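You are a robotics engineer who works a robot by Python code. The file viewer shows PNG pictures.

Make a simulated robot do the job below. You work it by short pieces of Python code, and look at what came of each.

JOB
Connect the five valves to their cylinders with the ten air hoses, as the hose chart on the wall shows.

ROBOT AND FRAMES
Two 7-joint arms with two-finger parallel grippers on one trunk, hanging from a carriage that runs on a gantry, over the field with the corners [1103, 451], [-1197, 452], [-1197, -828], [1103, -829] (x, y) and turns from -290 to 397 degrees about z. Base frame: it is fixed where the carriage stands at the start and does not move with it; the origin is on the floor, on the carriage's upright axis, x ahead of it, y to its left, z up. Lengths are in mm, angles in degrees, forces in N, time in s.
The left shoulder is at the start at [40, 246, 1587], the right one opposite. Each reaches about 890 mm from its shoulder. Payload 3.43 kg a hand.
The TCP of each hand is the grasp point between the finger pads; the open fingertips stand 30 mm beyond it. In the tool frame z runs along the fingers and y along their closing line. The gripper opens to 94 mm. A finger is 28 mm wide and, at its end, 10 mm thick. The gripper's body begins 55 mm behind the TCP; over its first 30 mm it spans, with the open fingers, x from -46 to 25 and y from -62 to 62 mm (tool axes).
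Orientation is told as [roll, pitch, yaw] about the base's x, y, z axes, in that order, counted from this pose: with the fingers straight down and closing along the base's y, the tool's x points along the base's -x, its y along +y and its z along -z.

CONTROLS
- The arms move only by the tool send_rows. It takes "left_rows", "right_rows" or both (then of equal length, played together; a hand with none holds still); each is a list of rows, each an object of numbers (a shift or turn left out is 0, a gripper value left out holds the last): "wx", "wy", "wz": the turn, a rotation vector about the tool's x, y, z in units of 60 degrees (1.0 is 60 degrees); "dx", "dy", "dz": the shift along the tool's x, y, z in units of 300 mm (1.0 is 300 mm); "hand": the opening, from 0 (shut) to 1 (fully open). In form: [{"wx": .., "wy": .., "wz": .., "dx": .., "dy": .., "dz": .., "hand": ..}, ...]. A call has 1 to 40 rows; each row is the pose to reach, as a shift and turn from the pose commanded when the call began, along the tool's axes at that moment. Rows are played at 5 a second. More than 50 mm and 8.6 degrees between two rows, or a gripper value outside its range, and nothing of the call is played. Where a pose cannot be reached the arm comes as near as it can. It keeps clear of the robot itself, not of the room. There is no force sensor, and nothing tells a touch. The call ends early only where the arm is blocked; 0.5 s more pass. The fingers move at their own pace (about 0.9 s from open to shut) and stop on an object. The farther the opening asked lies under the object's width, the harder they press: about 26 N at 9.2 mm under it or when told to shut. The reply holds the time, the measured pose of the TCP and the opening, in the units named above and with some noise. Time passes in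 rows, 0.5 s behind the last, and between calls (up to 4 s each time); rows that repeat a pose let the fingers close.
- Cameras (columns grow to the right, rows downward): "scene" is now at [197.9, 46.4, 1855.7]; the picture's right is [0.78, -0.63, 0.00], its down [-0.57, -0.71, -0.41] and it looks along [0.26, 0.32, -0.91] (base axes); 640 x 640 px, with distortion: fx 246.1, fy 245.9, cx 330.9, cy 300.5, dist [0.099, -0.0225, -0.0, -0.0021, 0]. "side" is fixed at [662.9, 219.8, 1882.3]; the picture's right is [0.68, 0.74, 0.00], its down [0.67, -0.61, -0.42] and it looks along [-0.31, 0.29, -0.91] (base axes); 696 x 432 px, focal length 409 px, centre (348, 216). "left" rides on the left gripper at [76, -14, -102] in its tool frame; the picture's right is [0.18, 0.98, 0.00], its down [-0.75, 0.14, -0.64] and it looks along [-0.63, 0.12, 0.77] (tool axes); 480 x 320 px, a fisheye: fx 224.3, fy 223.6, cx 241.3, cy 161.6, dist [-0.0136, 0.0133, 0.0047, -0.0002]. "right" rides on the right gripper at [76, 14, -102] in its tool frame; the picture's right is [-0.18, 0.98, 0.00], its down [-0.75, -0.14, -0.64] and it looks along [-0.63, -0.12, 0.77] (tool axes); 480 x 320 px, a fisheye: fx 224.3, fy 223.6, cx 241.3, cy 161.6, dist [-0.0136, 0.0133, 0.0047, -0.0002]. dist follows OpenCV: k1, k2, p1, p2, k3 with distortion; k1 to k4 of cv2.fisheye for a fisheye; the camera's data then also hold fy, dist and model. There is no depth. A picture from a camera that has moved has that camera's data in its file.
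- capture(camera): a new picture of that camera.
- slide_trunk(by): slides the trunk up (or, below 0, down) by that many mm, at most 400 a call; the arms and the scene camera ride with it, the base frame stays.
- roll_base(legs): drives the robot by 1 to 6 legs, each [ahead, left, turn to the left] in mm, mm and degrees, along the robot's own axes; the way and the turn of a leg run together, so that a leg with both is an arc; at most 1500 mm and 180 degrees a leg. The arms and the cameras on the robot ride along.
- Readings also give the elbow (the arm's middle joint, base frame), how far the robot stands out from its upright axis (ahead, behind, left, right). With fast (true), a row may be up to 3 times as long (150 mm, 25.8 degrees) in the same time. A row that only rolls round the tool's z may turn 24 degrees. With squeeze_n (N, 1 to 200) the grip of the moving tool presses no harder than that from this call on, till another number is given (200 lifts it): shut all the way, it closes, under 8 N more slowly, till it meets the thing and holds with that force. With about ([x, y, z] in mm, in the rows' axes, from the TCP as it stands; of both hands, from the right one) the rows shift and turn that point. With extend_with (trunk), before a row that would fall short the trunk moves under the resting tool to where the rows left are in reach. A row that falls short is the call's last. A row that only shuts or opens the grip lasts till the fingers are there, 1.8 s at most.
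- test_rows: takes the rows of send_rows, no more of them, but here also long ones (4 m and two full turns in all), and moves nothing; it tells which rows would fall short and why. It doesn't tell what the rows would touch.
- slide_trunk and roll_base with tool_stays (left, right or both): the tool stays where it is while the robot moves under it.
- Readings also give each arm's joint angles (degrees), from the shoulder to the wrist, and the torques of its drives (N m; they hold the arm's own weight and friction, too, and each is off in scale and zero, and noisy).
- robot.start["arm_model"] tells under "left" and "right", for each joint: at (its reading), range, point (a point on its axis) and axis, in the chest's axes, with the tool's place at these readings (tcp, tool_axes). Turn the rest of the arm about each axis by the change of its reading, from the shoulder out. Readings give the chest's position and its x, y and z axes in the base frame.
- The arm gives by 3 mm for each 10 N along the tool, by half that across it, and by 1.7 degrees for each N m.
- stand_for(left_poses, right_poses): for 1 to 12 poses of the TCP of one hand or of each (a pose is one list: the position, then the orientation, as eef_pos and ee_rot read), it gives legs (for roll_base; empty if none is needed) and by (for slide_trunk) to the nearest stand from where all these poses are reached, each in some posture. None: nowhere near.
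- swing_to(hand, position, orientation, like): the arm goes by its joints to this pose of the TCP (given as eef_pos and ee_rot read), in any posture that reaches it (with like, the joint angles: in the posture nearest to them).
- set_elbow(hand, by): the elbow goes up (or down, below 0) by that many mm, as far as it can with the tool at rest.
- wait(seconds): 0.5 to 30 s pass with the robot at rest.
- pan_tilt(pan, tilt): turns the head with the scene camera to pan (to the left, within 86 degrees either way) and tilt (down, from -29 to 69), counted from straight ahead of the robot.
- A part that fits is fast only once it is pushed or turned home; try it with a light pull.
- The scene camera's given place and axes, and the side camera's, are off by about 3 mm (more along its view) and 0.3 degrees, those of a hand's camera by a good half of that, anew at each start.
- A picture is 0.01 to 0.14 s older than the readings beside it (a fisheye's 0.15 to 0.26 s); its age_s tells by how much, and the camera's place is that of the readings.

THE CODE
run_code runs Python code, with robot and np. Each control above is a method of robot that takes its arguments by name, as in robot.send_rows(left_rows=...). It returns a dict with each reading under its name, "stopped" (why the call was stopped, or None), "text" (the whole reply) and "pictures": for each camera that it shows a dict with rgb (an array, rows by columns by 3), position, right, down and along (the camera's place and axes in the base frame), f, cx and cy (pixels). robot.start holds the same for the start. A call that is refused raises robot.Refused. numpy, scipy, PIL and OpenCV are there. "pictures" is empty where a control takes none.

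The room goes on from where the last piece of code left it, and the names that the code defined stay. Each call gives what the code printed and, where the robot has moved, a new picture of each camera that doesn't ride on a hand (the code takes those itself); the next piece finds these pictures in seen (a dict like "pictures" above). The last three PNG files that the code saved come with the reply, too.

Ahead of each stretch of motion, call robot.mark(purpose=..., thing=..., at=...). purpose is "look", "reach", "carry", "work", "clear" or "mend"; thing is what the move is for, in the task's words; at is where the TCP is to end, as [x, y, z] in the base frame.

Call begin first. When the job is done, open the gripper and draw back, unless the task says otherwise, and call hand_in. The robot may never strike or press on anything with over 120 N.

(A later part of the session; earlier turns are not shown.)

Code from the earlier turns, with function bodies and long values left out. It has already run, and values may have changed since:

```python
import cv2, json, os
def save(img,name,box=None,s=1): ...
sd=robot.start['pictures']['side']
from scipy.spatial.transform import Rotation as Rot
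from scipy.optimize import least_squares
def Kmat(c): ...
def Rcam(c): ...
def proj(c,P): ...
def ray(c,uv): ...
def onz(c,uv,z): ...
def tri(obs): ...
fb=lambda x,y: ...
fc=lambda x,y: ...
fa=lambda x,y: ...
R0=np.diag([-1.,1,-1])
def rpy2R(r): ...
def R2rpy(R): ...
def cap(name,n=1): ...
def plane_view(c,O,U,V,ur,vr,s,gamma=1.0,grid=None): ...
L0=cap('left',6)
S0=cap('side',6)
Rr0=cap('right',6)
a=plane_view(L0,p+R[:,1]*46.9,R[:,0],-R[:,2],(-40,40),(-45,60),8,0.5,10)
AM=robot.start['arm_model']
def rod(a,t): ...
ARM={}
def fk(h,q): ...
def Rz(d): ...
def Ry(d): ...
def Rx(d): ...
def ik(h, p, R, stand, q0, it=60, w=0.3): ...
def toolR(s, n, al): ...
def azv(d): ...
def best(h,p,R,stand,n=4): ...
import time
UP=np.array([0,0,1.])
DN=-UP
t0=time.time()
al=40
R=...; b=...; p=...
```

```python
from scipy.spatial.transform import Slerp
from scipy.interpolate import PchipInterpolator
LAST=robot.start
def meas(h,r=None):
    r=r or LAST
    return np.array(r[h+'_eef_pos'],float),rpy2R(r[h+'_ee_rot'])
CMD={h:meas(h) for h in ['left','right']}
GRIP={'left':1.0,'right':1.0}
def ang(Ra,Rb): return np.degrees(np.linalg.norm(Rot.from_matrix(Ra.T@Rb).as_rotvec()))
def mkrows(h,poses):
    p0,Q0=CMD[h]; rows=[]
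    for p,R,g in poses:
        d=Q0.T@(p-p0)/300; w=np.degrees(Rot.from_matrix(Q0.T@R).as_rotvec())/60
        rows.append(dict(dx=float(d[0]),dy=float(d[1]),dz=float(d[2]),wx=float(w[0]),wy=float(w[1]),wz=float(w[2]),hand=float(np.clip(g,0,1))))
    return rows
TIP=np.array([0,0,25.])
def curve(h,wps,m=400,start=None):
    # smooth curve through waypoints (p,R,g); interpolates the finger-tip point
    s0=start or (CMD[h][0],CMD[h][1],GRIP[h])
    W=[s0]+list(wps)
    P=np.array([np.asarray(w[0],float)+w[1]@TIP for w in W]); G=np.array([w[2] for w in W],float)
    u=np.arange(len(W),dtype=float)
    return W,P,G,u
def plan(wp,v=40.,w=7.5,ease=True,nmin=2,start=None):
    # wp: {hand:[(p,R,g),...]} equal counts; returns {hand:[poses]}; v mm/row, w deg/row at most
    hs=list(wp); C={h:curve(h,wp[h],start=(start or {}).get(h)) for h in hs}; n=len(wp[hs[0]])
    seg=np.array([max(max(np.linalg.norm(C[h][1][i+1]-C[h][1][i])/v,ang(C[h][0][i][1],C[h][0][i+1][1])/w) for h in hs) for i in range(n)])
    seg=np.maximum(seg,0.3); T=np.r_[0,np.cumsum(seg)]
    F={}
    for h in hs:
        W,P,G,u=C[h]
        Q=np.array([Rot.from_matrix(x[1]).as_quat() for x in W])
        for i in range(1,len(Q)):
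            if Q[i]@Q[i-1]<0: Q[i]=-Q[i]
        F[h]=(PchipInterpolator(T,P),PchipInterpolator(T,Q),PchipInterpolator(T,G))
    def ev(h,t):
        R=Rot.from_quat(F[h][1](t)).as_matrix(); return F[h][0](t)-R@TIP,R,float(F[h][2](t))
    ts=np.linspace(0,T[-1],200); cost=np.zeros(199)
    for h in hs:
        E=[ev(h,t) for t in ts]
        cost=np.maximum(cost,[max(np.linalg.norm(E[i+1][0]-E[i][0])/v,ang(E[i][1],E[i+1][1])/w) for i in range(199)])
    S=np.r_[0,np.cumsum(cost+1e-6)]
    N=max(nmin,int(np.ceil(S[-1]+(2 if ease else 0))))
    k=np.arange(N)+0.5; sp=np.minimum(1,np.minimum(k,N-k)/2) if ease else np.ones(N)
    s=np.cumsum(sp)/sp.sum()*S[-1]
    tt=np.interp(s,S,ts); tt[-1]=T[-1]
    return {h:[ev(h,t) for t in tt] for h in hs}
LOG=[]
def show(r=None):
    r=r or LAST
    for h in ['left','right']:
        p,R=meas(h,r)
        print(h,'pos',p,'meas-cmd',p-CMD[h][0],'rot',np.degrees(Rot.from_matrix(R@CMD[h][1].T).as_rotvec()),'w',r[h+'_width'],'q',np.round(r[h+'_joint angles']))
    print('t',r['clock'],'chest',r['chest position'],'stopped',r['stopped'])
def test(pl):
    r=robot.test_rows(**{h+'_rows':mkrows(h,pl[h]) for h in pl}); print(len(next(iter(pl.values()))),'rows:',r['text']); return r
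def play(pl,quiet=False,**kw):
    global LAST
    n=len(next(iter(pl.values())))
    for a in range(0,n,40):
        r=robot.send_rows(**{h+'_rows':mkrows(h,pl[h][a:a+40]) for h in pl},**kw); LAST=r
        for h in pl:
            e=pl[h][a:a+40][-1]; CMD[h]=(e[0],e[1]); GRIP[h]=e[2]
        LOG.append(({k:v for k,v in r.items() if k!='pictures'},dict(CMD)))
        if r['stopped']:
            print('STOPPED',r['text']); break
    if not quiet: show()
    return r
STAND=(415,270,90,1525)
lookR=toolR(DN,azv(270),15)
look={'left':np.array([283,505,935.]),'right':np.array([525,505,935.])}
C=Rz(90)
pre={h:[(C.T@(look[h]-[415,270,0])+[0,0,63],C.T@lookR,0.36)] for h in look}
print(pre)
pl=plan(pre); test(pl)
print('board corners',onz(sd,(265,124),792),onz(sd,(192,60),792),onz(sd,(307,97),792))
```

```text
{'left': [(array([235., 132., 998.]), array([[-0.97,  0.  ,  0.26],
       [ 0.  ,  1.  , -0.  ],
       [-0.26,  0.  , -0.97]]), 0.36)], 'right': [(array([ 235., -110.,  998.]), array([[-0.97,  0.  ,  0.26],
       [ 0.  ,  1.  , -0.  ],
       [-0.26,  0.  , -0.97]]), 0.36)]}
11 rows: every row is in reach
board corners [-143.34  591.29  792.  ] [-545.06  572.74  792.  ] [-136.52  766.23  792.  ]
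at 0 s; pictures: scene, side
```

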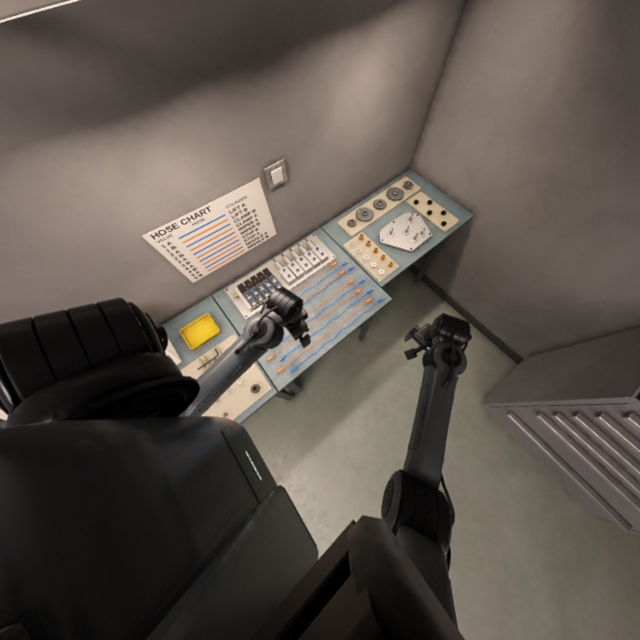

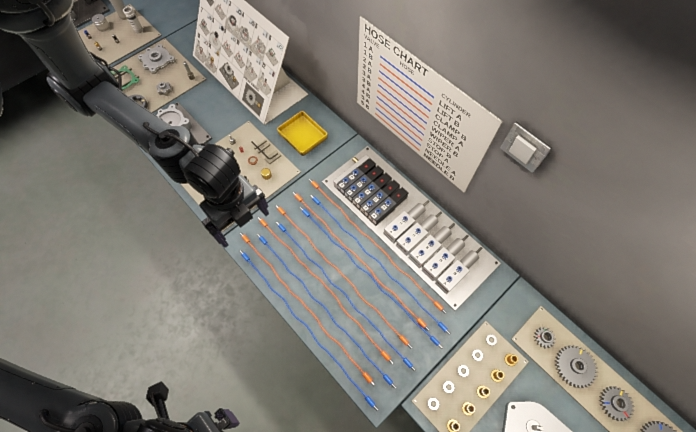

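```python
lookR=toolR(DN,azv(270),35)
look={'left':np.array([283,550,950.]),'right':np.array([525,550,950.])}
pre={h:[(C.T@(look[h]-[415,270,0])+[0,0,63],C.T@lookR,0.36)] for h in look}
pl=plan(pre); r=test(pl)
assert 'every row' in r['text']
robot.mark(purpose='look',thing='labels of the valves and cylinders',at=[525,550,950])
play(pl)
a=(415+270)/(2*0.63662); l=(270-415)/(2*0.63662)
LAST=robot.roll_base(legs=[[a,l,90]]); print(LAST['text'])
```

```text
10 rows: every row is in reach
left pos [ 279.7  133.1 1014.4] meas-cmd [-0.3  1.1  1.4] rot [-0.33 -0.    0.17] w 33.7 q [-32.  12. -34. 109.  35. -38.   2.]
right pos [ 278.4 -111.3 1011. ] meas-cmd [-1.6 -1.3 -2. ] rot [-0.25 -0.   -0.07] w 34.3 q [ 12.  34. -95. 105.  58. -60.  40.]
t 3.1 chest [0.6, 0.2, 1588.1] stopped None
clock: 7.5
left_eef_pos: [298.7, 548.7, 1013.1]
left_ee_rot: [-0.4, -35.0, 88.9]
left_width: 33.7
left_joint angles: [-31.9, 11.9, -34.0, 108.8, 34.7, -38.6, 1.8]
left_joint torques: [-0.95, -1.92, -0.54, 9.75, 0.0, 0.68, -0.05]
left_elbow: [122.1, 159.5, 1291.2]
right_eef_pos: [541.6, 541.1, 1011.8]
right_ee_rot: [-0.3, -35.0, 88.7]
right_width: 34.3
right_joint angles: [12.2, 33.9, -94.6, 104.7, 57.9, -59.7, 40.2]
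right_joint torques: [4.34, 2.36, 3.11, 6.4, 0.61, 0.53, 0.01]
right_elbow: [833.6, 354.3, 1296.5]
trunk travel left (down, up): [-740.0, 41.0]
robot x, y, heading: [424.0, 264.8, 88.5]
stands out: [308.0, 195.0, 370.0, 476.0]
chest position: [423.0, 266.4, 1587.4]
chest axes: [[0.0256, 0.9997, 0.0], [-0.9997, 0.0256, -0.0001], [-0.0001, 0.0, 1.0]]
head pan, tilt: [50.8, 65.6]
cut short: leg 1
at 7 s; pictures: scene, side
```

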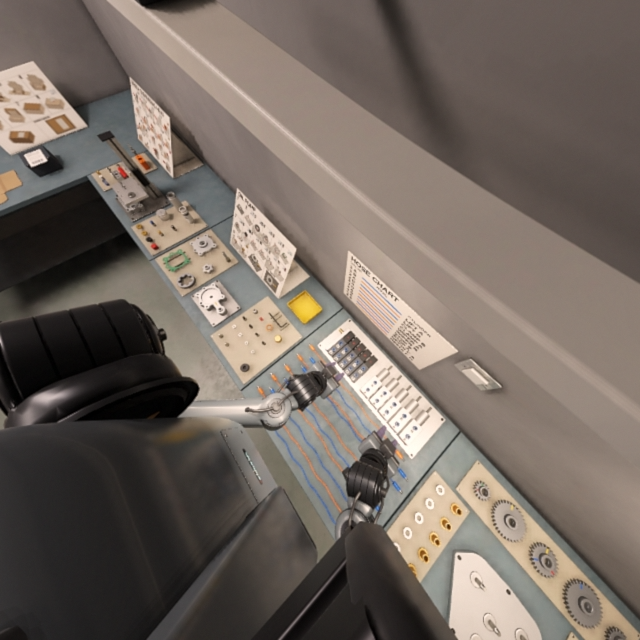

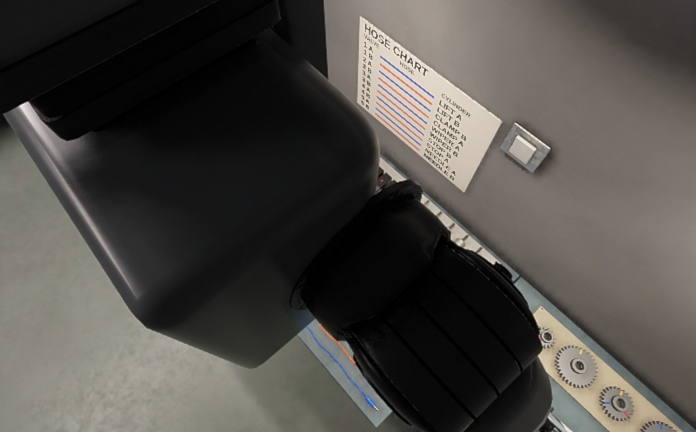

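```python
V={}
def snap(tag,hs=('left','right'),n=4):
    for h in hs:
        c=cap(h,n); c['tcp']=meas(h); c['hand']=h; c['cmd']=CMD[h]; c['w']=LAST[h+'_width']; V[tag+h[0]]=c
snap('k0')
robot.mark(purpose='look',thing='labels of the valves and cylinders',at=[541,541,950])
LAST=robot.pan_tilt(pan=0,tilt=69)
LAST=robot.slide_trunk(by=-62); print(LAST['text'])
for h in CMD: CMD[h]=meas(h)
snap('k1')
save(np.vstack([V['k1l']['rgb'][::-1,::-1],V['k1r']['rgb'][::-1,::-1]]),'a.png',None,2.2)
save(np.vstack([plane_view(V[k],[0,605,0],[1,0,0],[0,0,1],(180,660),(790,870),3.2) for k in ['k1l','k1r','k0r']]),'b.png')
```

```text
clock: 10.4
left_eef_pos: [298.5, 547.4, 951.9]
left_ee_rot: [-0.3, -35.0, 88.8]
left_width: 33.7
left_joint angles: [-32.0, 12.0, -34.0, 108.9, 34.8, -38.6, 1.8]
left_joint torques: [-0.32, -1.77, -0.32, 9.55, -0.15, 0.69, -0.02]
left_elbow: [121.0, 157.4, 1227.9]
right_eef_pos: [540.8, 541.7, 950.8]
right_ee_rot: [-0.3, -35.0, 88.6]
right_width: 34.3
right_joint angles: [12.2, 33.9, -94.6, 104.7, 57.9, -59.7, 40.2]
right_joint torques: [3.85, 1.25, 2.71, 6.19, 0.65, 0.53, -0.05]
right_elbow: [836.4, 354.6, 1230.8]
trunk travel left (down, up): [-678.0, 103.0]
robot x, y, heading: [424.1, 265.0, 88.5]
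stands out: [308.0, 195.0, 370.0, 476.0]
chest position: [423.9, 266.1, 1525.7]
chest axes: [[0.0253, 0.9997, 0.0001], [-0.9997, 0.0253, 0.0], [0.0, -0.0001, 1.0]]
head pan, tilt: [0.1, 68.7]
at 10 s; pictures: scene, side, a.png, b.png
```

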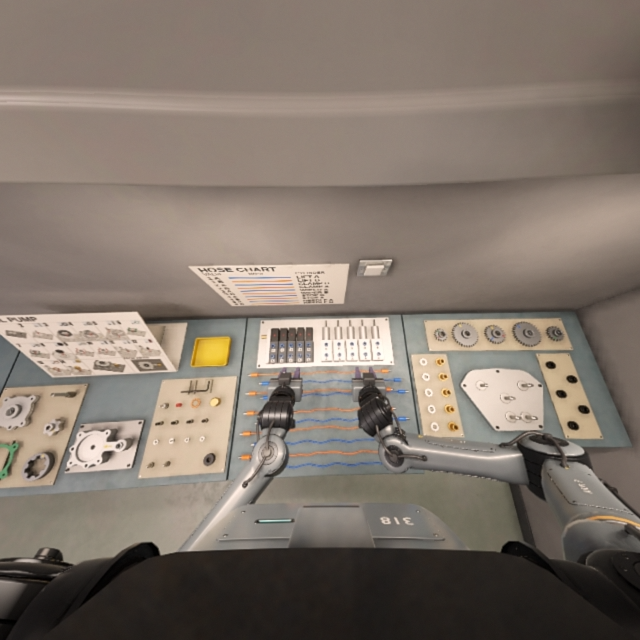

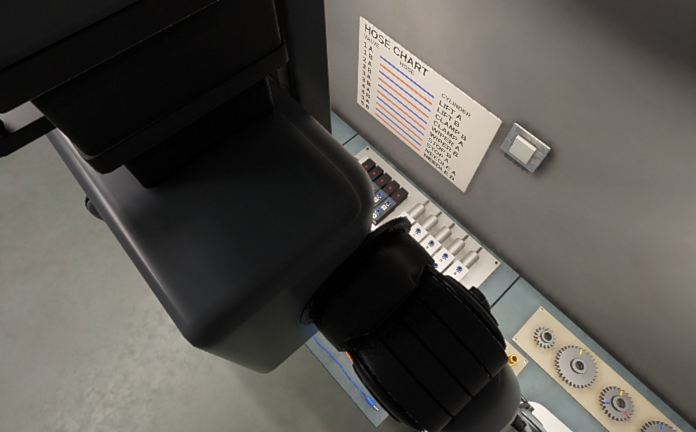

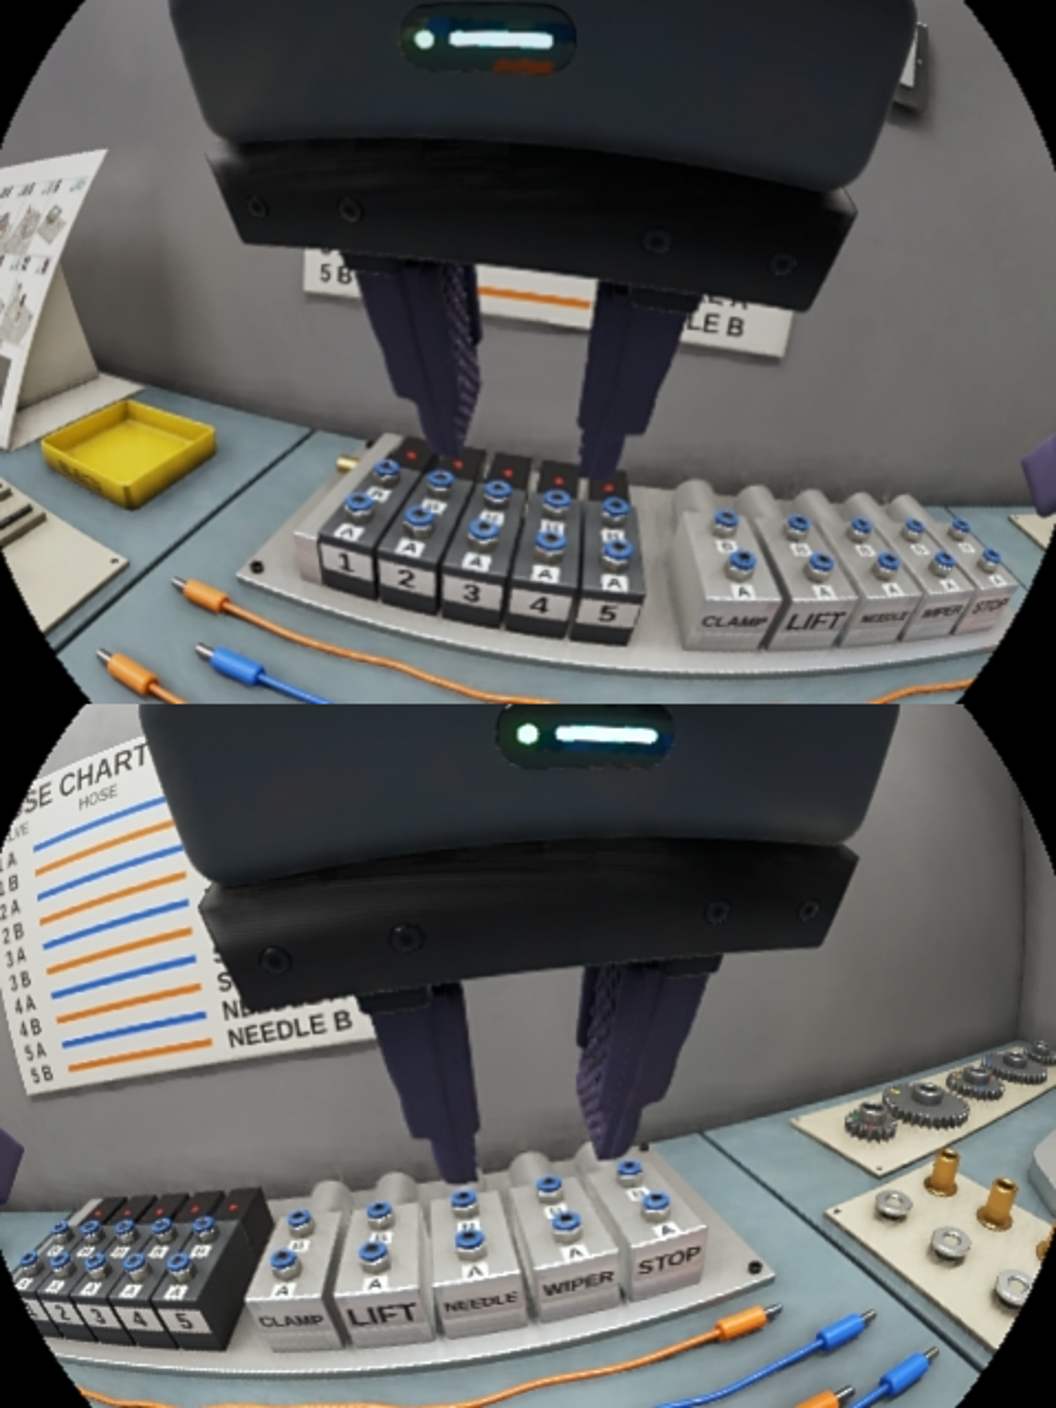

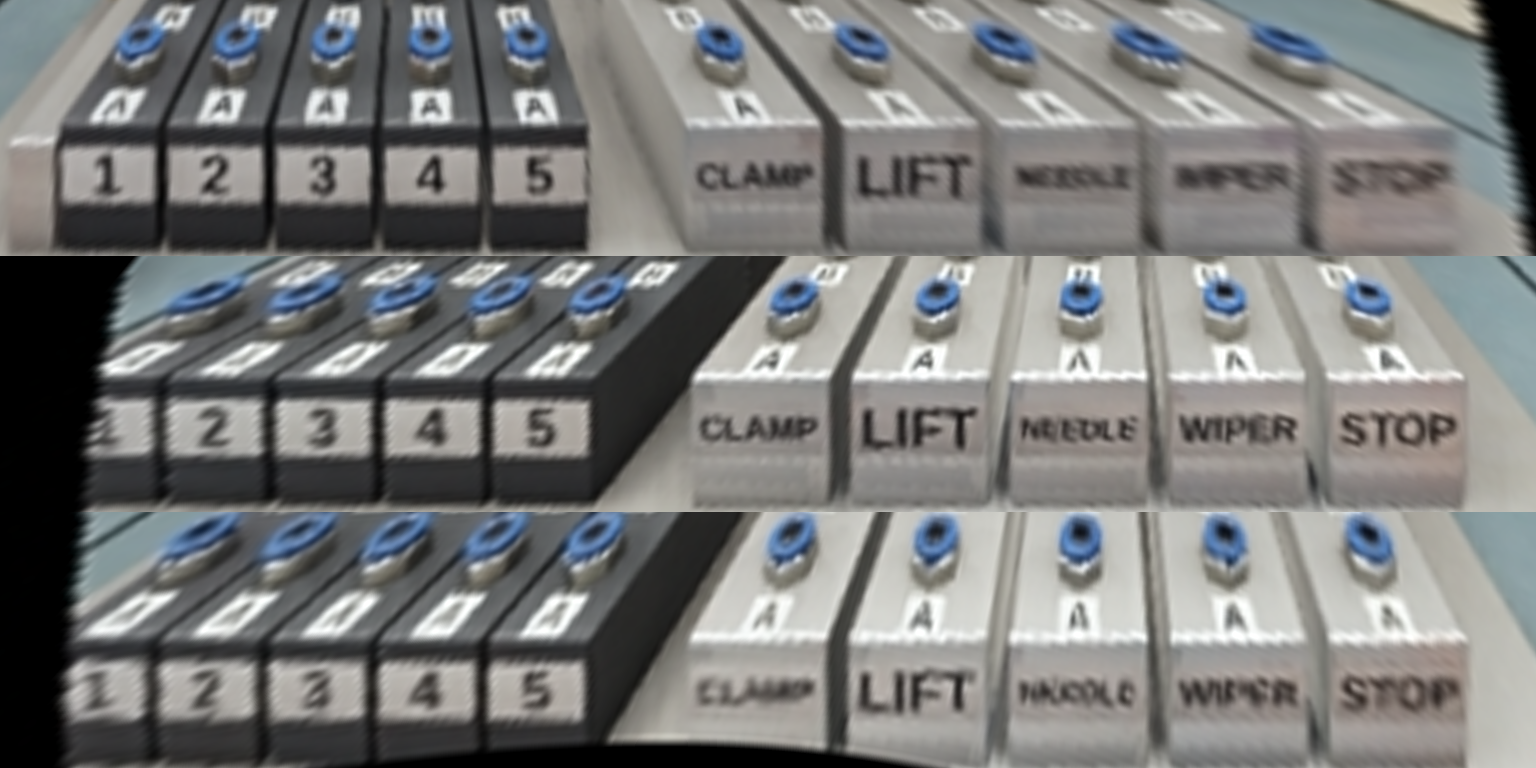

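```python
VX=[215,249,283,317,351]; CX=[416,466,516,566,616]
def crop(c,uv,r=20,s=8,flip=False,gamma=1):
    M=np.array([[1/s,0,uv[0]-r],[0,1/s,uv[1]-r]],np.float32)
    im=cv2.warpAffine(c['rgb'],M,(int(2*r*s),int(2*r*s)),flags=cv2.INTER_CUBIC|cv2.WARP_INVERSE_MAP)
    if gamma!=1: im=(255*(im/255.)**gamma).astype(np.uint8)
    return np.ascontiguousarray(im[::-1,::-1]) if flip else im
a=np.hstack([crop(V['k1r'],proj(V['k1r'],[x,625,845]),14,12,True) for x in CX[1:5]])
b=np.hstack([crop(V['k1l'],proj(V['k1l'],[x,625,845]),14,12,True) for x in VX[1:5]])
c_=np.hstack([crop(V['k1r'],proj(V['k1r'],[648,562,797]),28,12,True),crop(V['k1l'],proj(V['k1l'],[182,530,797]),28,12,True)])
save(np.vstack([a,b,c_]),'a.png')
save(np.vstack([plane_view(V[k],[0,0,845],[1,0,0],[0,1,0],(190,640),(605,690),3.4,1,25) for k in ['k0l','k1l','k0r','k1r']]),'b.png')
```

```text
at 10 s; pictures: a.png, b.png
```

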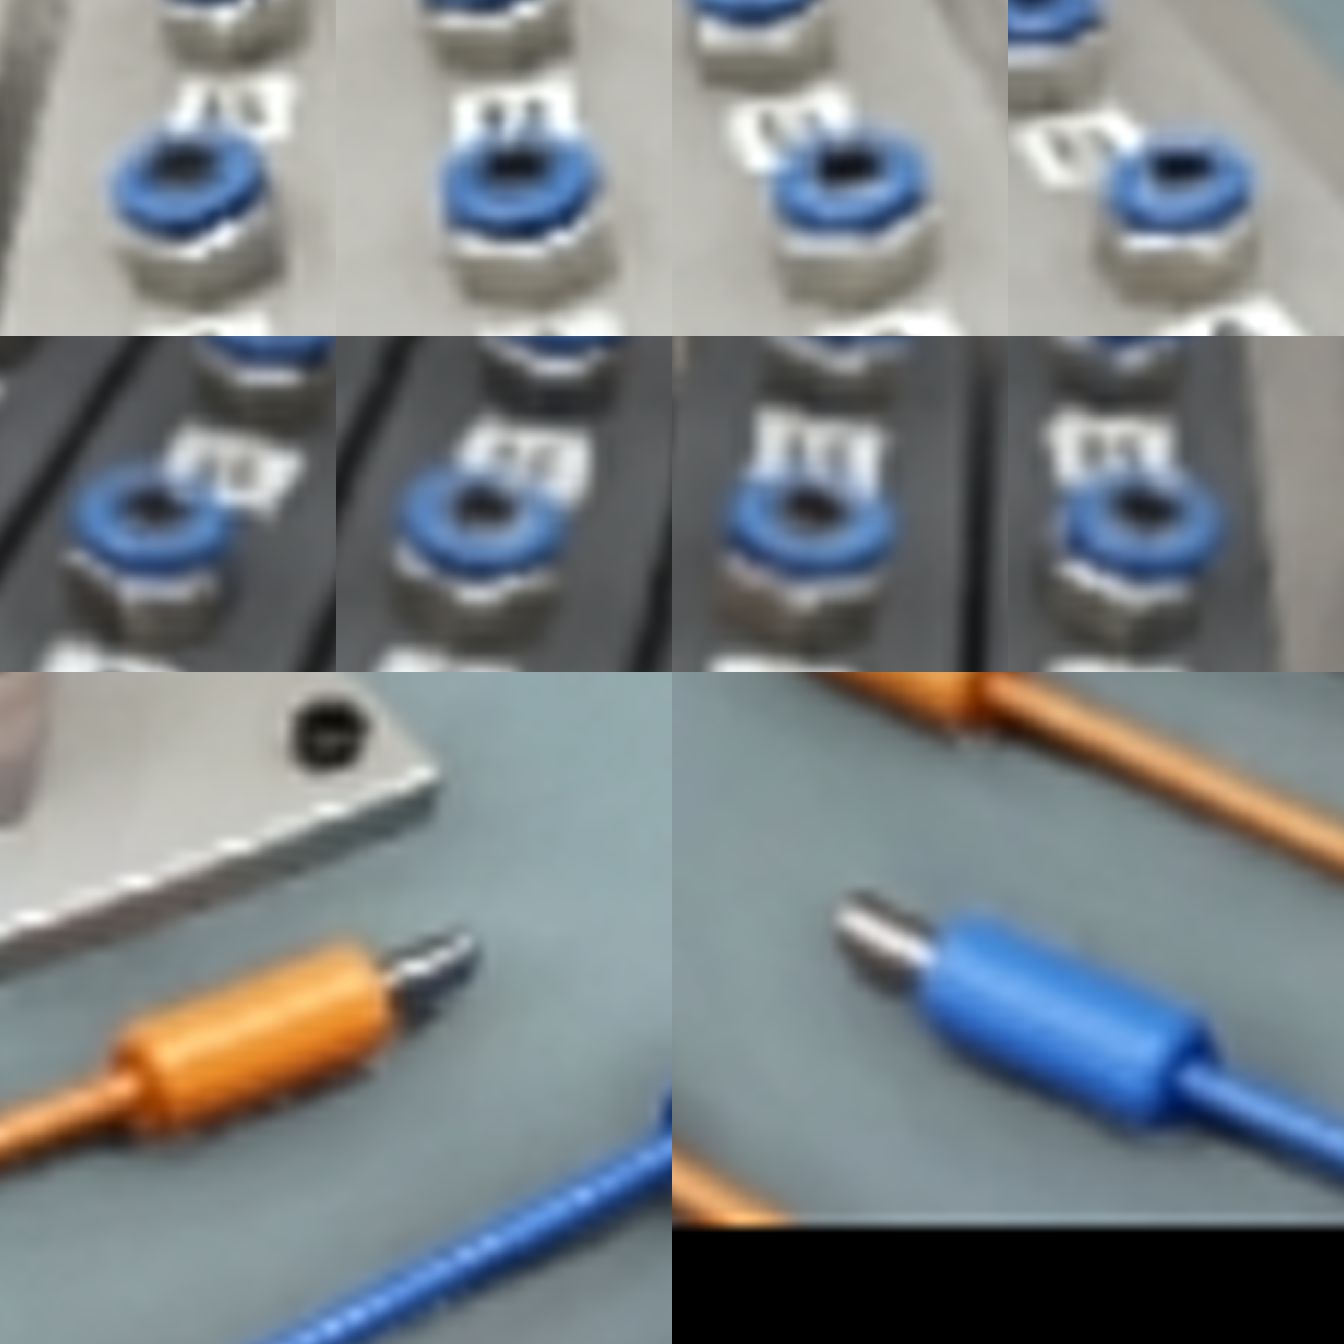

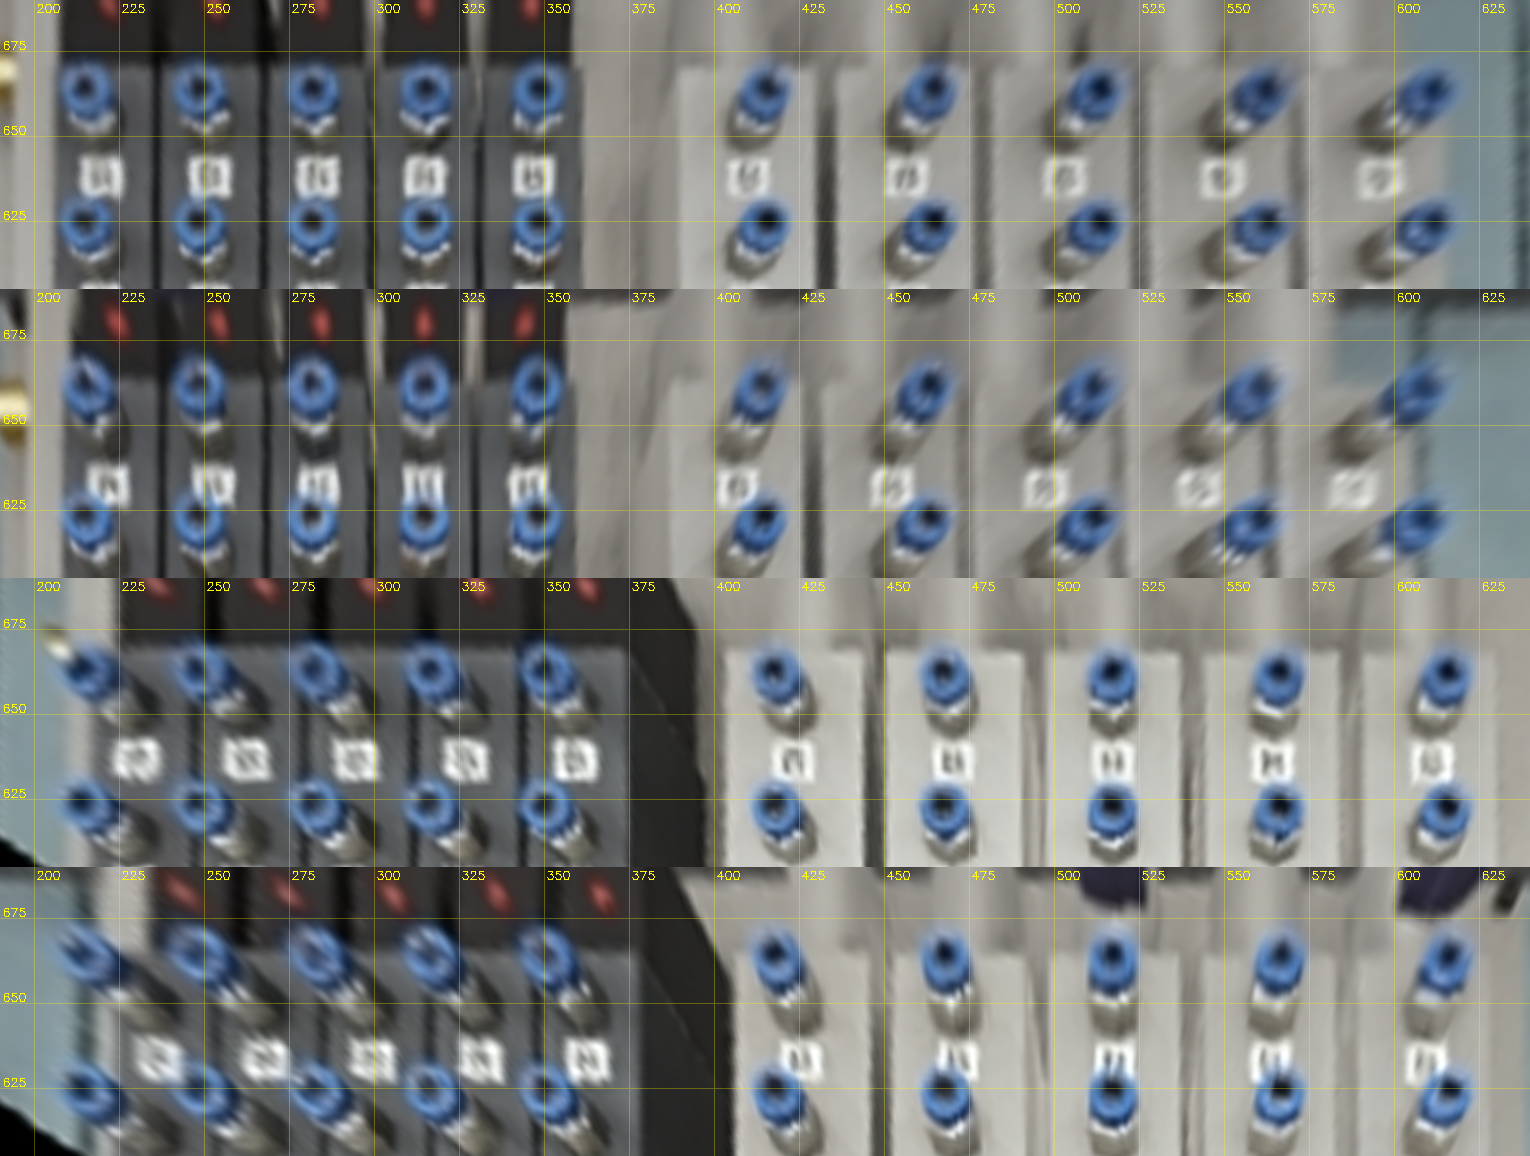

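```python
from scipy import ndimage as ndi
L0['hand']='left'; V['s0l']=L0
PAR=dict(vx=215.,vp=33.8,cx=416.,cp=50.,y=623.,dy=40.,z=845.,yaw=0.)
def ports(P=None):
    P=P or PAR; out={}
    for i in range(5):
        for j,l in enumerate('AB'):
            out['v%d%s'%(i+1,l)]=np.array([P['vx']+i*P['vp'],P['y']+j*P['dy'],P['z']])
            out['c%d%s'%(i+1,l)]=np.array([P['cx']+i*P['cp'],P['y']+j*P['dy'],P['z']])
    c=np.array([415,643,0]); Rr=Rz(P['yaw'])
    return {k:Rr@(v-c)+c for k,v in out.items()}
def samp(img,uv,order=3):
    return ndi.map_coordinates(img,[uv[...,1],uv[...,0]],order=order,mode='nearest')
def find_port(c,P,rad=5):
    # dark bore inside a bright blue ring, matched in the plane of the collar
    s=0.25; g=np.arange(-(rad+7),rad+7+1e-6,s)
    G=P+np.stack(np.broadcast_arrays(g[None,:],g[:,None],0*g[None,:]),-1)
    uv=proj(c,G)
    if uv[...,0].min()<1 or uv[...,0].max()>c['rgb'].shape[1]-2 or uv[...,1].min()<1 or uv[...,1].max()>c['rgb'].shape[0]-2: return None
    u32=uv.astype(np.float32); im=cv2.remap(c['rgb'].astype(np.float32),u32[...,0],u32[...,1],cv2.INTER_CUBIC)
    k=np.arange(-6,6+1e-6,s); r=np.hypot(k[None,:],k[:,None])
    inner=np.clip((3.2-r)/1.0,0,1); ring=np.clip(1-np.abs(r-4.9)/1.1,0,1)
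    inner/=inner.sum(); ring/=ring.sum()
    B=im[...,2]; bl=im[...,2]-im[...,0]
    sc=cv2.filter2D(B,-1,(ring-inner).astype(np.float32))+0.7*cv2.filter2D(bl,-1,ring.astype(np.float32))
    m=np.hypot(g[None,:],g[:,None])<=rad; sc2=np.where(m,sc,-1e9); i,j=np.unravel_index(sc2.argmax(),sc.shape)
    sc=cv2.filter2D(B,-1,(ring-inner).astype(np.float32))
    m=np.hypot(g[None,:]-g[j],g[:,None]-g[i])<=2; sc2=np.where(m,sc,-1e9); i,j=np.unravel_index(sc2.argmax(),sc.shape)
    dj=0.5*(sc[i,j-1]-sc[i,j+1])/(sc[i,j-1]-2*sc[i,j]+sc[i,j+1]); di=0.5*(sc[i-1,j]-sc[i+1,j])/(sc[i-1,j]-2*sc[i,j]+sc[i+1,j])
    Q=P+[g[j]+s*np.clip(dj,-1,1),g[i]+s*np.clip(di,-1,1),0]
    return proj(c,Q),float(sc[i,j]),float(cv2.filter2D(bl,-1,ring.astype(np.float32))[i,j]),Q
OBS={}
for k in ['k0l','k1l','k0r','k1r','s0l']:
    OBS[k]={}; txt=[]
    for n,P in ports().items():
        f=find_port(V[k],P,8)
        if f and f[1]>18 and f[2]>25: OBS[k][n]=f[0]; txt.append('%s %.1f %.1f (%d)'%(n,*(f[3]-P)[:2],f[1]))
    print(k,txt)
MOUNT={'left':np.zeros(6),'right':np.zeros(6)}
def adj(c,m=None,d=None):
    # mount error m (camera axes: mm, deg) and view error d (base axes: mm, deg)
    m=MOUNT[c['hand']] if m is None else m
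    Rc=Rcam(c).T; p=np.asarray(c['position'])+Rc@m[:3]; Rc=Rc@Rot.from_rotvec(np.radians(m[3:])).as_matrix()
    if d is not None: p=p+d[:3]; Rc=Rot.from_rotvec(np.radians(d[3:])).as_matrix()@Rc
    o=dict(c); o.update(position=p,right=Rc[:,0],down=Rc[:,1],along=Rc[:,2]); return o
DV={}
def bundle(keys,extra=None):
    pk=list(PAR)
    def unpack(x):
        P=dict(zip(pk,x[:8])); M={'left':x[8:14],'right':x[14:20]}; D={k:x[20+6*i:26+6*i] for i,k in enumerate(keys)}
        return P,M,D
    def res(x):
        P,M,D=unpack(x); pp=ports(P); out=[]
        for k in keys:
            if OBS[k]:
                c=adj(V[k],M[V[k]['hand']],D[k]); ns=list(OBS[k])
                out.append((proj(c,np.array([pp[n] for n in ns]))-np.array([OBS[k][n] for n in ns])).ravel()/0.25)
        for k in keys: out.append(D[k]/[.5,.5,.5,.08,.08,.08])
        for h in M: out.append(M[h]/[1.8,1.8,1.8,.2,.2,.2])
        if extra: out.append(extra(P,M,D))
        return np.concatenate(out)
    x0=np.r_[[PAR[k] for k in pk],MOUNT['left'],MOUNT['right'],np.concatenate([DV.get(k,np.zeros(6)) for k in keys])]
    s=least_squares(res,x0,loss='soft_l1',f_scale=2.0)
    P,M,D=unpack(s.x); PAR.update(P); MOUNT.update(M); DV.update(D)
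    sd_=np.sqrt(np.diag(np.linalg.inv(s.jac.T@s.jac)))
    print({k:round(float(v),2) for k,v in P.items()},'sd',sd_[:8]); print('mount',M,'sd',sd_[8:20])
    pp=ports()
    for k in keys:
        if OBS[k]:
            e=np.array([proj(adj(V[k],None,D[k]),pp[n])-OBS[k][n] for n in OBS[k]]); print(k,D[k],'rms',np.sqrt((e**2).mean()).round(2),len(e))
bundle(list(OBS))
```

```text
k0l ['v1A -0.2 2.0 (79)', 'c1A -0.2 2.3 (94)', 'v1B -0.2 1.3 (74)', 'c1B -0.3 1.3 (69)', 'v2A -0.5 2.2 (91)', 'c2A -1.2 2.3 (85)', 'v2B -0.3 1.1 (78)', 'c2B -1.2 1.5 (65)', 'v3A -0.9 1.9 (96)', 'c3A -2.1 1.9 (76)', 'v3B -0.7 1.0 (78)', 'c3B -2.1 1.3 (66)', 'v4A -1.1 2.1 (96)', 'c4A -3.2 2.2 (60)', 'v4B -1.1 1.0 (78)', 'c4B -3.2 1.1 (46)', 'v5A -1.7 1.9 (95)', 'c5A -4.0 1.7 (57)', 'v5B -1.6 1.1 (81)', 'c5B -4.1 1.0 (45)']
k1l ['v1A -0.3 0.7 (84)', 'c1A -1.3 0.7 (92)', 'v1B -0.3 -0.8 (67)', 'c1B -1.5 -0.7 (65)', 'v2A -0.7 0.7 (92)', 'c2A -2.4 0.4 (85)', 'v2B -0.5 -0.9 (66)', 'c2B -2.2 -1.0 (67)', 'v3A -1.2 0.9 (104)', 'c3A -3.8 0.2 (74)', 'v3B -1.1 -0.7 (72)', 'c3B -4.1 -1.2 (55)', 'v4A -1.7 0.6 (107)', 'c4A -5.0 -0.2 (66)', 'v4B -1.6 -1.1 (79)', 'c4B -4.8 -1.1 (49)', 'v5A -2.1 0.7 (102)', 'c5A -6.9 -0.1 (52)', 'v5B -2.2 -1.0 (74)', 'c5B -6.9 -1.8 (38)']
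k0r ['v1A -1.4 1.4 (79)', 'c1A 1.4 0.7 (100)', 'v1B -1.6 0.8 (69)', 'c1B 1.4 0.3 (87)', 'v2A -1.2 1.0 (73)', 'c2A 1.3 0.6 (101)', 'v2B -1.2 0.3 (64)', 'c2B 1.2 -0.2 (93)', 'v3A -0.9 0.9 (79)', 'c3A 1.0 0.4 (107)', 'v3B -0.6 0.5 (58)', 'c3B 1.0 -0.2 (98)', 'v4A -0.5 0.7 (86)', 'c4A 0.6 0.2 (107)', 'v4B -0.2 0.1 (74)', 'c4B 0.2 -0.1 (90)', 'v5A -0.3 0.4 (98)', 'c5A -0.3 -0.1 (108)', 'v5B -0.2 0.1 (71)', 'c5B -0.1 -0.4 (91)']
k1r ['c1A 1.8 2.4 (99)', 'v1B -1.3 1.5 (60)', 'c1B 1.5 1.9 (93)', 'v2A -1.1 2.2 (73)', 'c2A 1.4 2.2 (106)', 'v2B -0.9 1.8 (53)', 'c2B 1.8 1.7 (96)', 'v3A -0.7 1.8 (73)', 'c3A 1.2 2.0 (112)', 'v3B -0.2 1.0 (46)', 'c3B 1.1 1.5 (97)', 'v4A -0.4 1.9 (75)', 'c4A 0.7 2.0 (123)', 'v4B -0.2 1.5 (59)', 'c4B 0.7 1.4 (83)', 'v5A -0.3 1.7 (86)', 'c5A 0.4 1.8 (113)', 'v5B 0.1 1.2 (58)', 'c5B 0.1 1.2 (83)']
s0l ['v1A -4.3 -0.6 (52)', 'c1A -4.1 -1.2 (43)', 'v1B -4.2 -1.5 (38)', 'c1B -3.2 -1.6 (29)', 'v2A -4.3 -0.9 (41)', 'v2B -4.5 -1.5 (36)', 'c2B -2.1 -3.7 (28)', 'v3A -4.6 -1.2 (39)', 'v3B -4.3 -1.8 (35)', 'v4A -4.6 -0.8 (35)', 'v4B -5.3 -1.7 (29)', 'v5A -4.9 -2.0 (35)', 'v5B -5.5 -2.2 (26)']
{'vx': 211.54, 'vp': 34.12, 'cx': 416.23, 'cp': 49.99, 'y': 627.39, 'dy': 39.82, 'z': 843.16, 'yaw': -0.02} sd [0.89 0.16 1.09 0.26 1.3  0.23 1.74 0.15]
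mount {'left': array([ 1.03,  1.24, -1.61, -0.12,  0.02, -0.01]), 'right': array([ 1.37, -0.6 ,  1.2 , -0.11, -0.06, -0.06])} sd [0.98 1.27 1.07 0.12 0.12 0.09 1.43 1.34 1.24 0.14 0.14 0.09]
k0l [-0.2  -0.37  0.23 -0.02  0.02 -0.02] rms 0.08 20
k1l [ 0.18  0.21 -0.24  0.01 -0.03  0.01] rms 0.1 20
k0r [ 0.    0.45  0.19  0.05 -0.05  0.02] rms 0.09 20
k1r [-0.09 -0.34 -0.25 -0.04  0.03 -0.02] rms 0.1 19
s0l [ 0.11  0.06  0.07  0.02 -0.02  0.01] rms 0.21 13
at 10 s; pictures: none, as the robot has not moved
```

```python
from scipy.special import ndtr
from scipy.spatial import ConvexHull
def prior_grid(P,M,D): return np.array([(P['vp']-34)/0.02,(P['cp']-50)/0.02,(P['dy']-40)/0.02,P['yaw']/0.1])
bundle(list(OBS),prior_grid)
TH=np.linspace(0,2*np.pi,32,endpoint=False)
def circ(p,a,r):
    u=np.cross(a,[0.3,0.5,0.81]); u/=np.linalg.norm(u); v=np.cross(a,u)
    return p+r*(np.cos(TH)[:,None]*u+np.sin(TH)[:,None]*v)
def cyl_hull(c,p0,p1,r):
    a=(p1-p0)/np.linalg.norm(p1-p0)
    return ConvexHull(proj(c,np.vstack([circ(p0,a,r),circ(p1,a,r)])))
def cyl_sd(c,p0,p1,r,px):
    E=cyl_hull(c,p0,p1,r).equations
    return -(px@E[:,:2].T+E[:,2]).max(1)
def colness(rgb,col):
    f=rgb.astype(float); d=(f[...,0]-f[...,2]) if col=='o' else (f[...,2]-f[...,0])
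    return d/(f.max(-1)+40)
PLG=dict(r=6.5,L=26.,rh=2.5,ls=14.,rs=3.)
def plug_data(c,col,p,a,margin=3.5):
    uv=proj(c,p); H,W=c['rgb'].shape[:2]
    xs,ys=np.meshgrid(np.arange(max(0,int(uv[0])-50),min(W,int(uv[0])+50)),np.arange(max(0,int(uv[1])-50),min(H,int(uv[1])+50)))
    px=np.stack([xs.ravel(),ys.ravel()],1).astype(float)
    if len(px)==0: return None
    s=cyl_sd(c,p-a*PLG['L']/2,p+a*PLG['L']/2,PLG['r'],px); k=s>-margin; px=px[k]; s=s[k]
    if (s>1).sum()<15: return None
    v=colness(c['rgb'],col)[px[:,1].astype(int),px[:,0].astype(int)]
    hi=np.percentile(v[s>0],65); lo=np.median(v[s<-margin+1.2])
    return px,np.clip((v-lo)/(hi-lo+1e-6),0,1),s
def plug_res(c,dat,p,a,r=None,L=None):
    px,v,_=dat; r=r or PLG['r']; L=L or PLG['L']
    s=np.maximum(cyl_sd(c,p-a*L/2,p+a*L/2,r,px),cyl_sd(c,p-a*(L/2+25),p-a*L/2,PLG['rh'],px))
    return ndtr(s/0.9)-v
def cam(k): return adj(V[k],None,DV.get(k))
def fit_plug(keys,col,p,az,z=None,size=False,draw=None,margin=3.5):
    x=np.r_[p,az,PLG['r'],PLG['L']].astype(float)
    if z is not None: x[2]=z
    free=[0,1,3]+([2] if z is None else [])+([4,5] if size else [])
    cs=[cam(k) if isinstance(k,str) else k for k in keys]
    for it in range(3):
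        ds=[plug_data(c,col,x[:3],azv(x[3]),margin+(2 if it==0 else 0)) for c in cs]
        def res(y):
            xx=x.copy(); xx[free]=y
            return np.concatenate([plug_res(c,d,xx[:3],azv(xx[3]),xx[4],xx[5]) for c,d in zip(cs,ds) if d is not None])
        s=least_squares(res,x[free],diff_step=None,loss='soft_l1',f_scale=0.3); x[free]=s.x
    if draw is not None:
        for c in cs: draw.append(draw_plug(c,x[:3],azv(x[3]),x[4],x[5]))
    return x,np.sqrt((s.fun**2).mean())
def draw_plug(c,p,a,r=None,L=None,R=28,S=6,extra=(),gamma=1):
    r=r or PLG['r']; L=L or PLG['L']; uv=proj(c,p); im=crop(c,uv,R,S,gamma=gamma)
    for p0,p1,rr in [(p-a*L/2,p+a*L/2,r),(p+a*L/2,p+a*(L/2+PLG['ls']),PLG['rs'])]+list(extra):
        h=cyl_hull(c,p0,p1,rr); q=(h.points[h.vertices]-uv+R)*S
        cv2.polylines(im,[np.round(q*16).astype(np.int32)],True,(0,255,0),1,cv2.LINE_AA,4)
    return im
D=[]
print(fit_plug(['k0l','k1l','s0l'],'o',[139,562,797],180,size=True,draw=D))
print(fit_plug(['k0l','k1l','s0l'],'b',[182,530,797],180,size=True,draw=D))
print(fit_plug(['k0r','k1r'],'o',[645,562,797],0,size=True,draw=D))
print(fit_plug(['k0r','k1r'],'b',[687,530,797],0,size=True,draw=D))
save(np.vstack([np.hstack(D[:3]+D[6:8]),np.hstack(D[3:6]+D[8:])]),'a.png')
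```

```text
{'vx': 211.69, 'vp': 34.01, 'cx': 415.92, 'cp': 50.0, 'y': 627.08, 'dy': 39.99, 'z': 843.65, 'yaw': 0.03} sd [0.82 0.02 0.84 0.02 0.88 0.02 1.33 0.08]
mount {'left': array([ 1.44,  1.11, -1.66, -0.18, -0.01, -0.06]), 'right': array([ 1.84, -0.58,  0.64, -0.19, -0.08, -0.09])} sd [0.91 1.22 1.03 0.12 0.1  0.07 0.95 1.3  1.11 0.14 0.11 0.07]
k0l [-0.21 -0.43  0.2  -0.01  0.01 -0.02] rms 0.08 20
k1l [ 0.22  0.23 -0.21  0.02 -0.04  0.  ] rms 0.12 20
k0r [-0.04  0.41  0.19  0.06 -0.05  0.02] rms 0.1 20
k1r [-0.09 -0.34 -0.24 -0.03  0.03 -0.03] rms 0.11 19
s0l [ 0.11  0.11  0.05  0.03 -0.02  0.01] rms 0.21 13
(array([136.48, 568.62, 787.95, 179.49,   6.81,  25.4 ]), np.float64(0.09542271956510444))
(array([180.61, 535.6 , 788.2 , 179.53,   6.58,  24.15]), np.float64(0.09426646022753088))
(array([642.53, 568.64, 787.97,   1.18,   6.47,  25.66]), np.float64(0.09420959326467261))
(array([687.27, 536.4 , 786.98,   0.56,   6.42,  24.09]), np.float64(0.06190379377497959))
at 10 s; pictures: a.png
```

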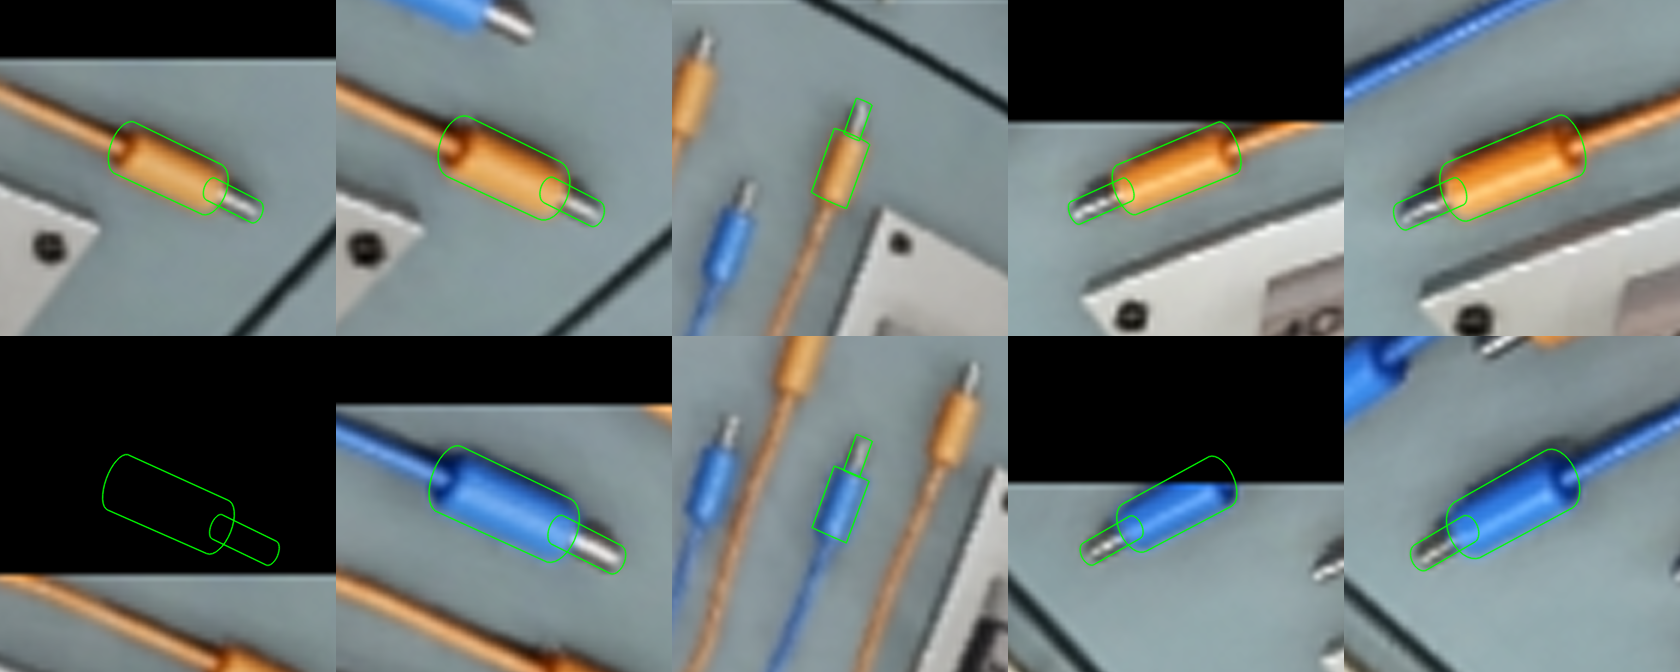

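```python
PLG.update(r=6.4,L=24.6)
L0['tcp']=meas('left',robot.start); L0['w']=93.7
Rr0['tcp']=meas('right',robot.start); Rr0['w']=93.8; Rr0['hand']='right'; V['s0r']=Rr0
ims=[]
for k,sg in [('s0l',1),('k1l',1),('s0r',-1),('k1r',-1)]:
    c=adj(V[k]); p,R=V[k]['tcp']
    ims.append(plane_view(c,p+sg*R[:,1]*V[k]['w']/2,R[:,0],-R[:,2],(-25,25),(-40,30),7,0.45,5))
a=np.hstack(ims)
ims=[]
for k in ['s0l','k1l','s0r','k1r']:
    c=adj(V[k]); p,R=V[k]['tcp']
    ims.append(plane_view(c,p+R[:,0]*14,R[:,1],-R[:,2],(15,65) if k[0]=='s' else (0,50),(-40,30),7,0.45,5) if k[-1]=='l' else plane_view(c,p+R[:,0]*14,-R[:,1],-R[:,2],(15,65) if k[0]=='s' else (0,50),(-40,30),7,0.45,5))
save(np.vstack([a,np.hstack(ims)]),'a.png')
save(np.vstack([np.hstack([plane_view(cam('k1l'),[0,0,z],[1,0,0],[0,1,0],(110,200),(545,615),7,1,10),plane_view(cam('k1r'),[0,0,z],[1,0,0],[0,1,0],(610,700),(545,615),7,1,10)]) for z in [782,790]]),'b.png')
```

```text
at 10 s; pictures: a.png, b.png
```

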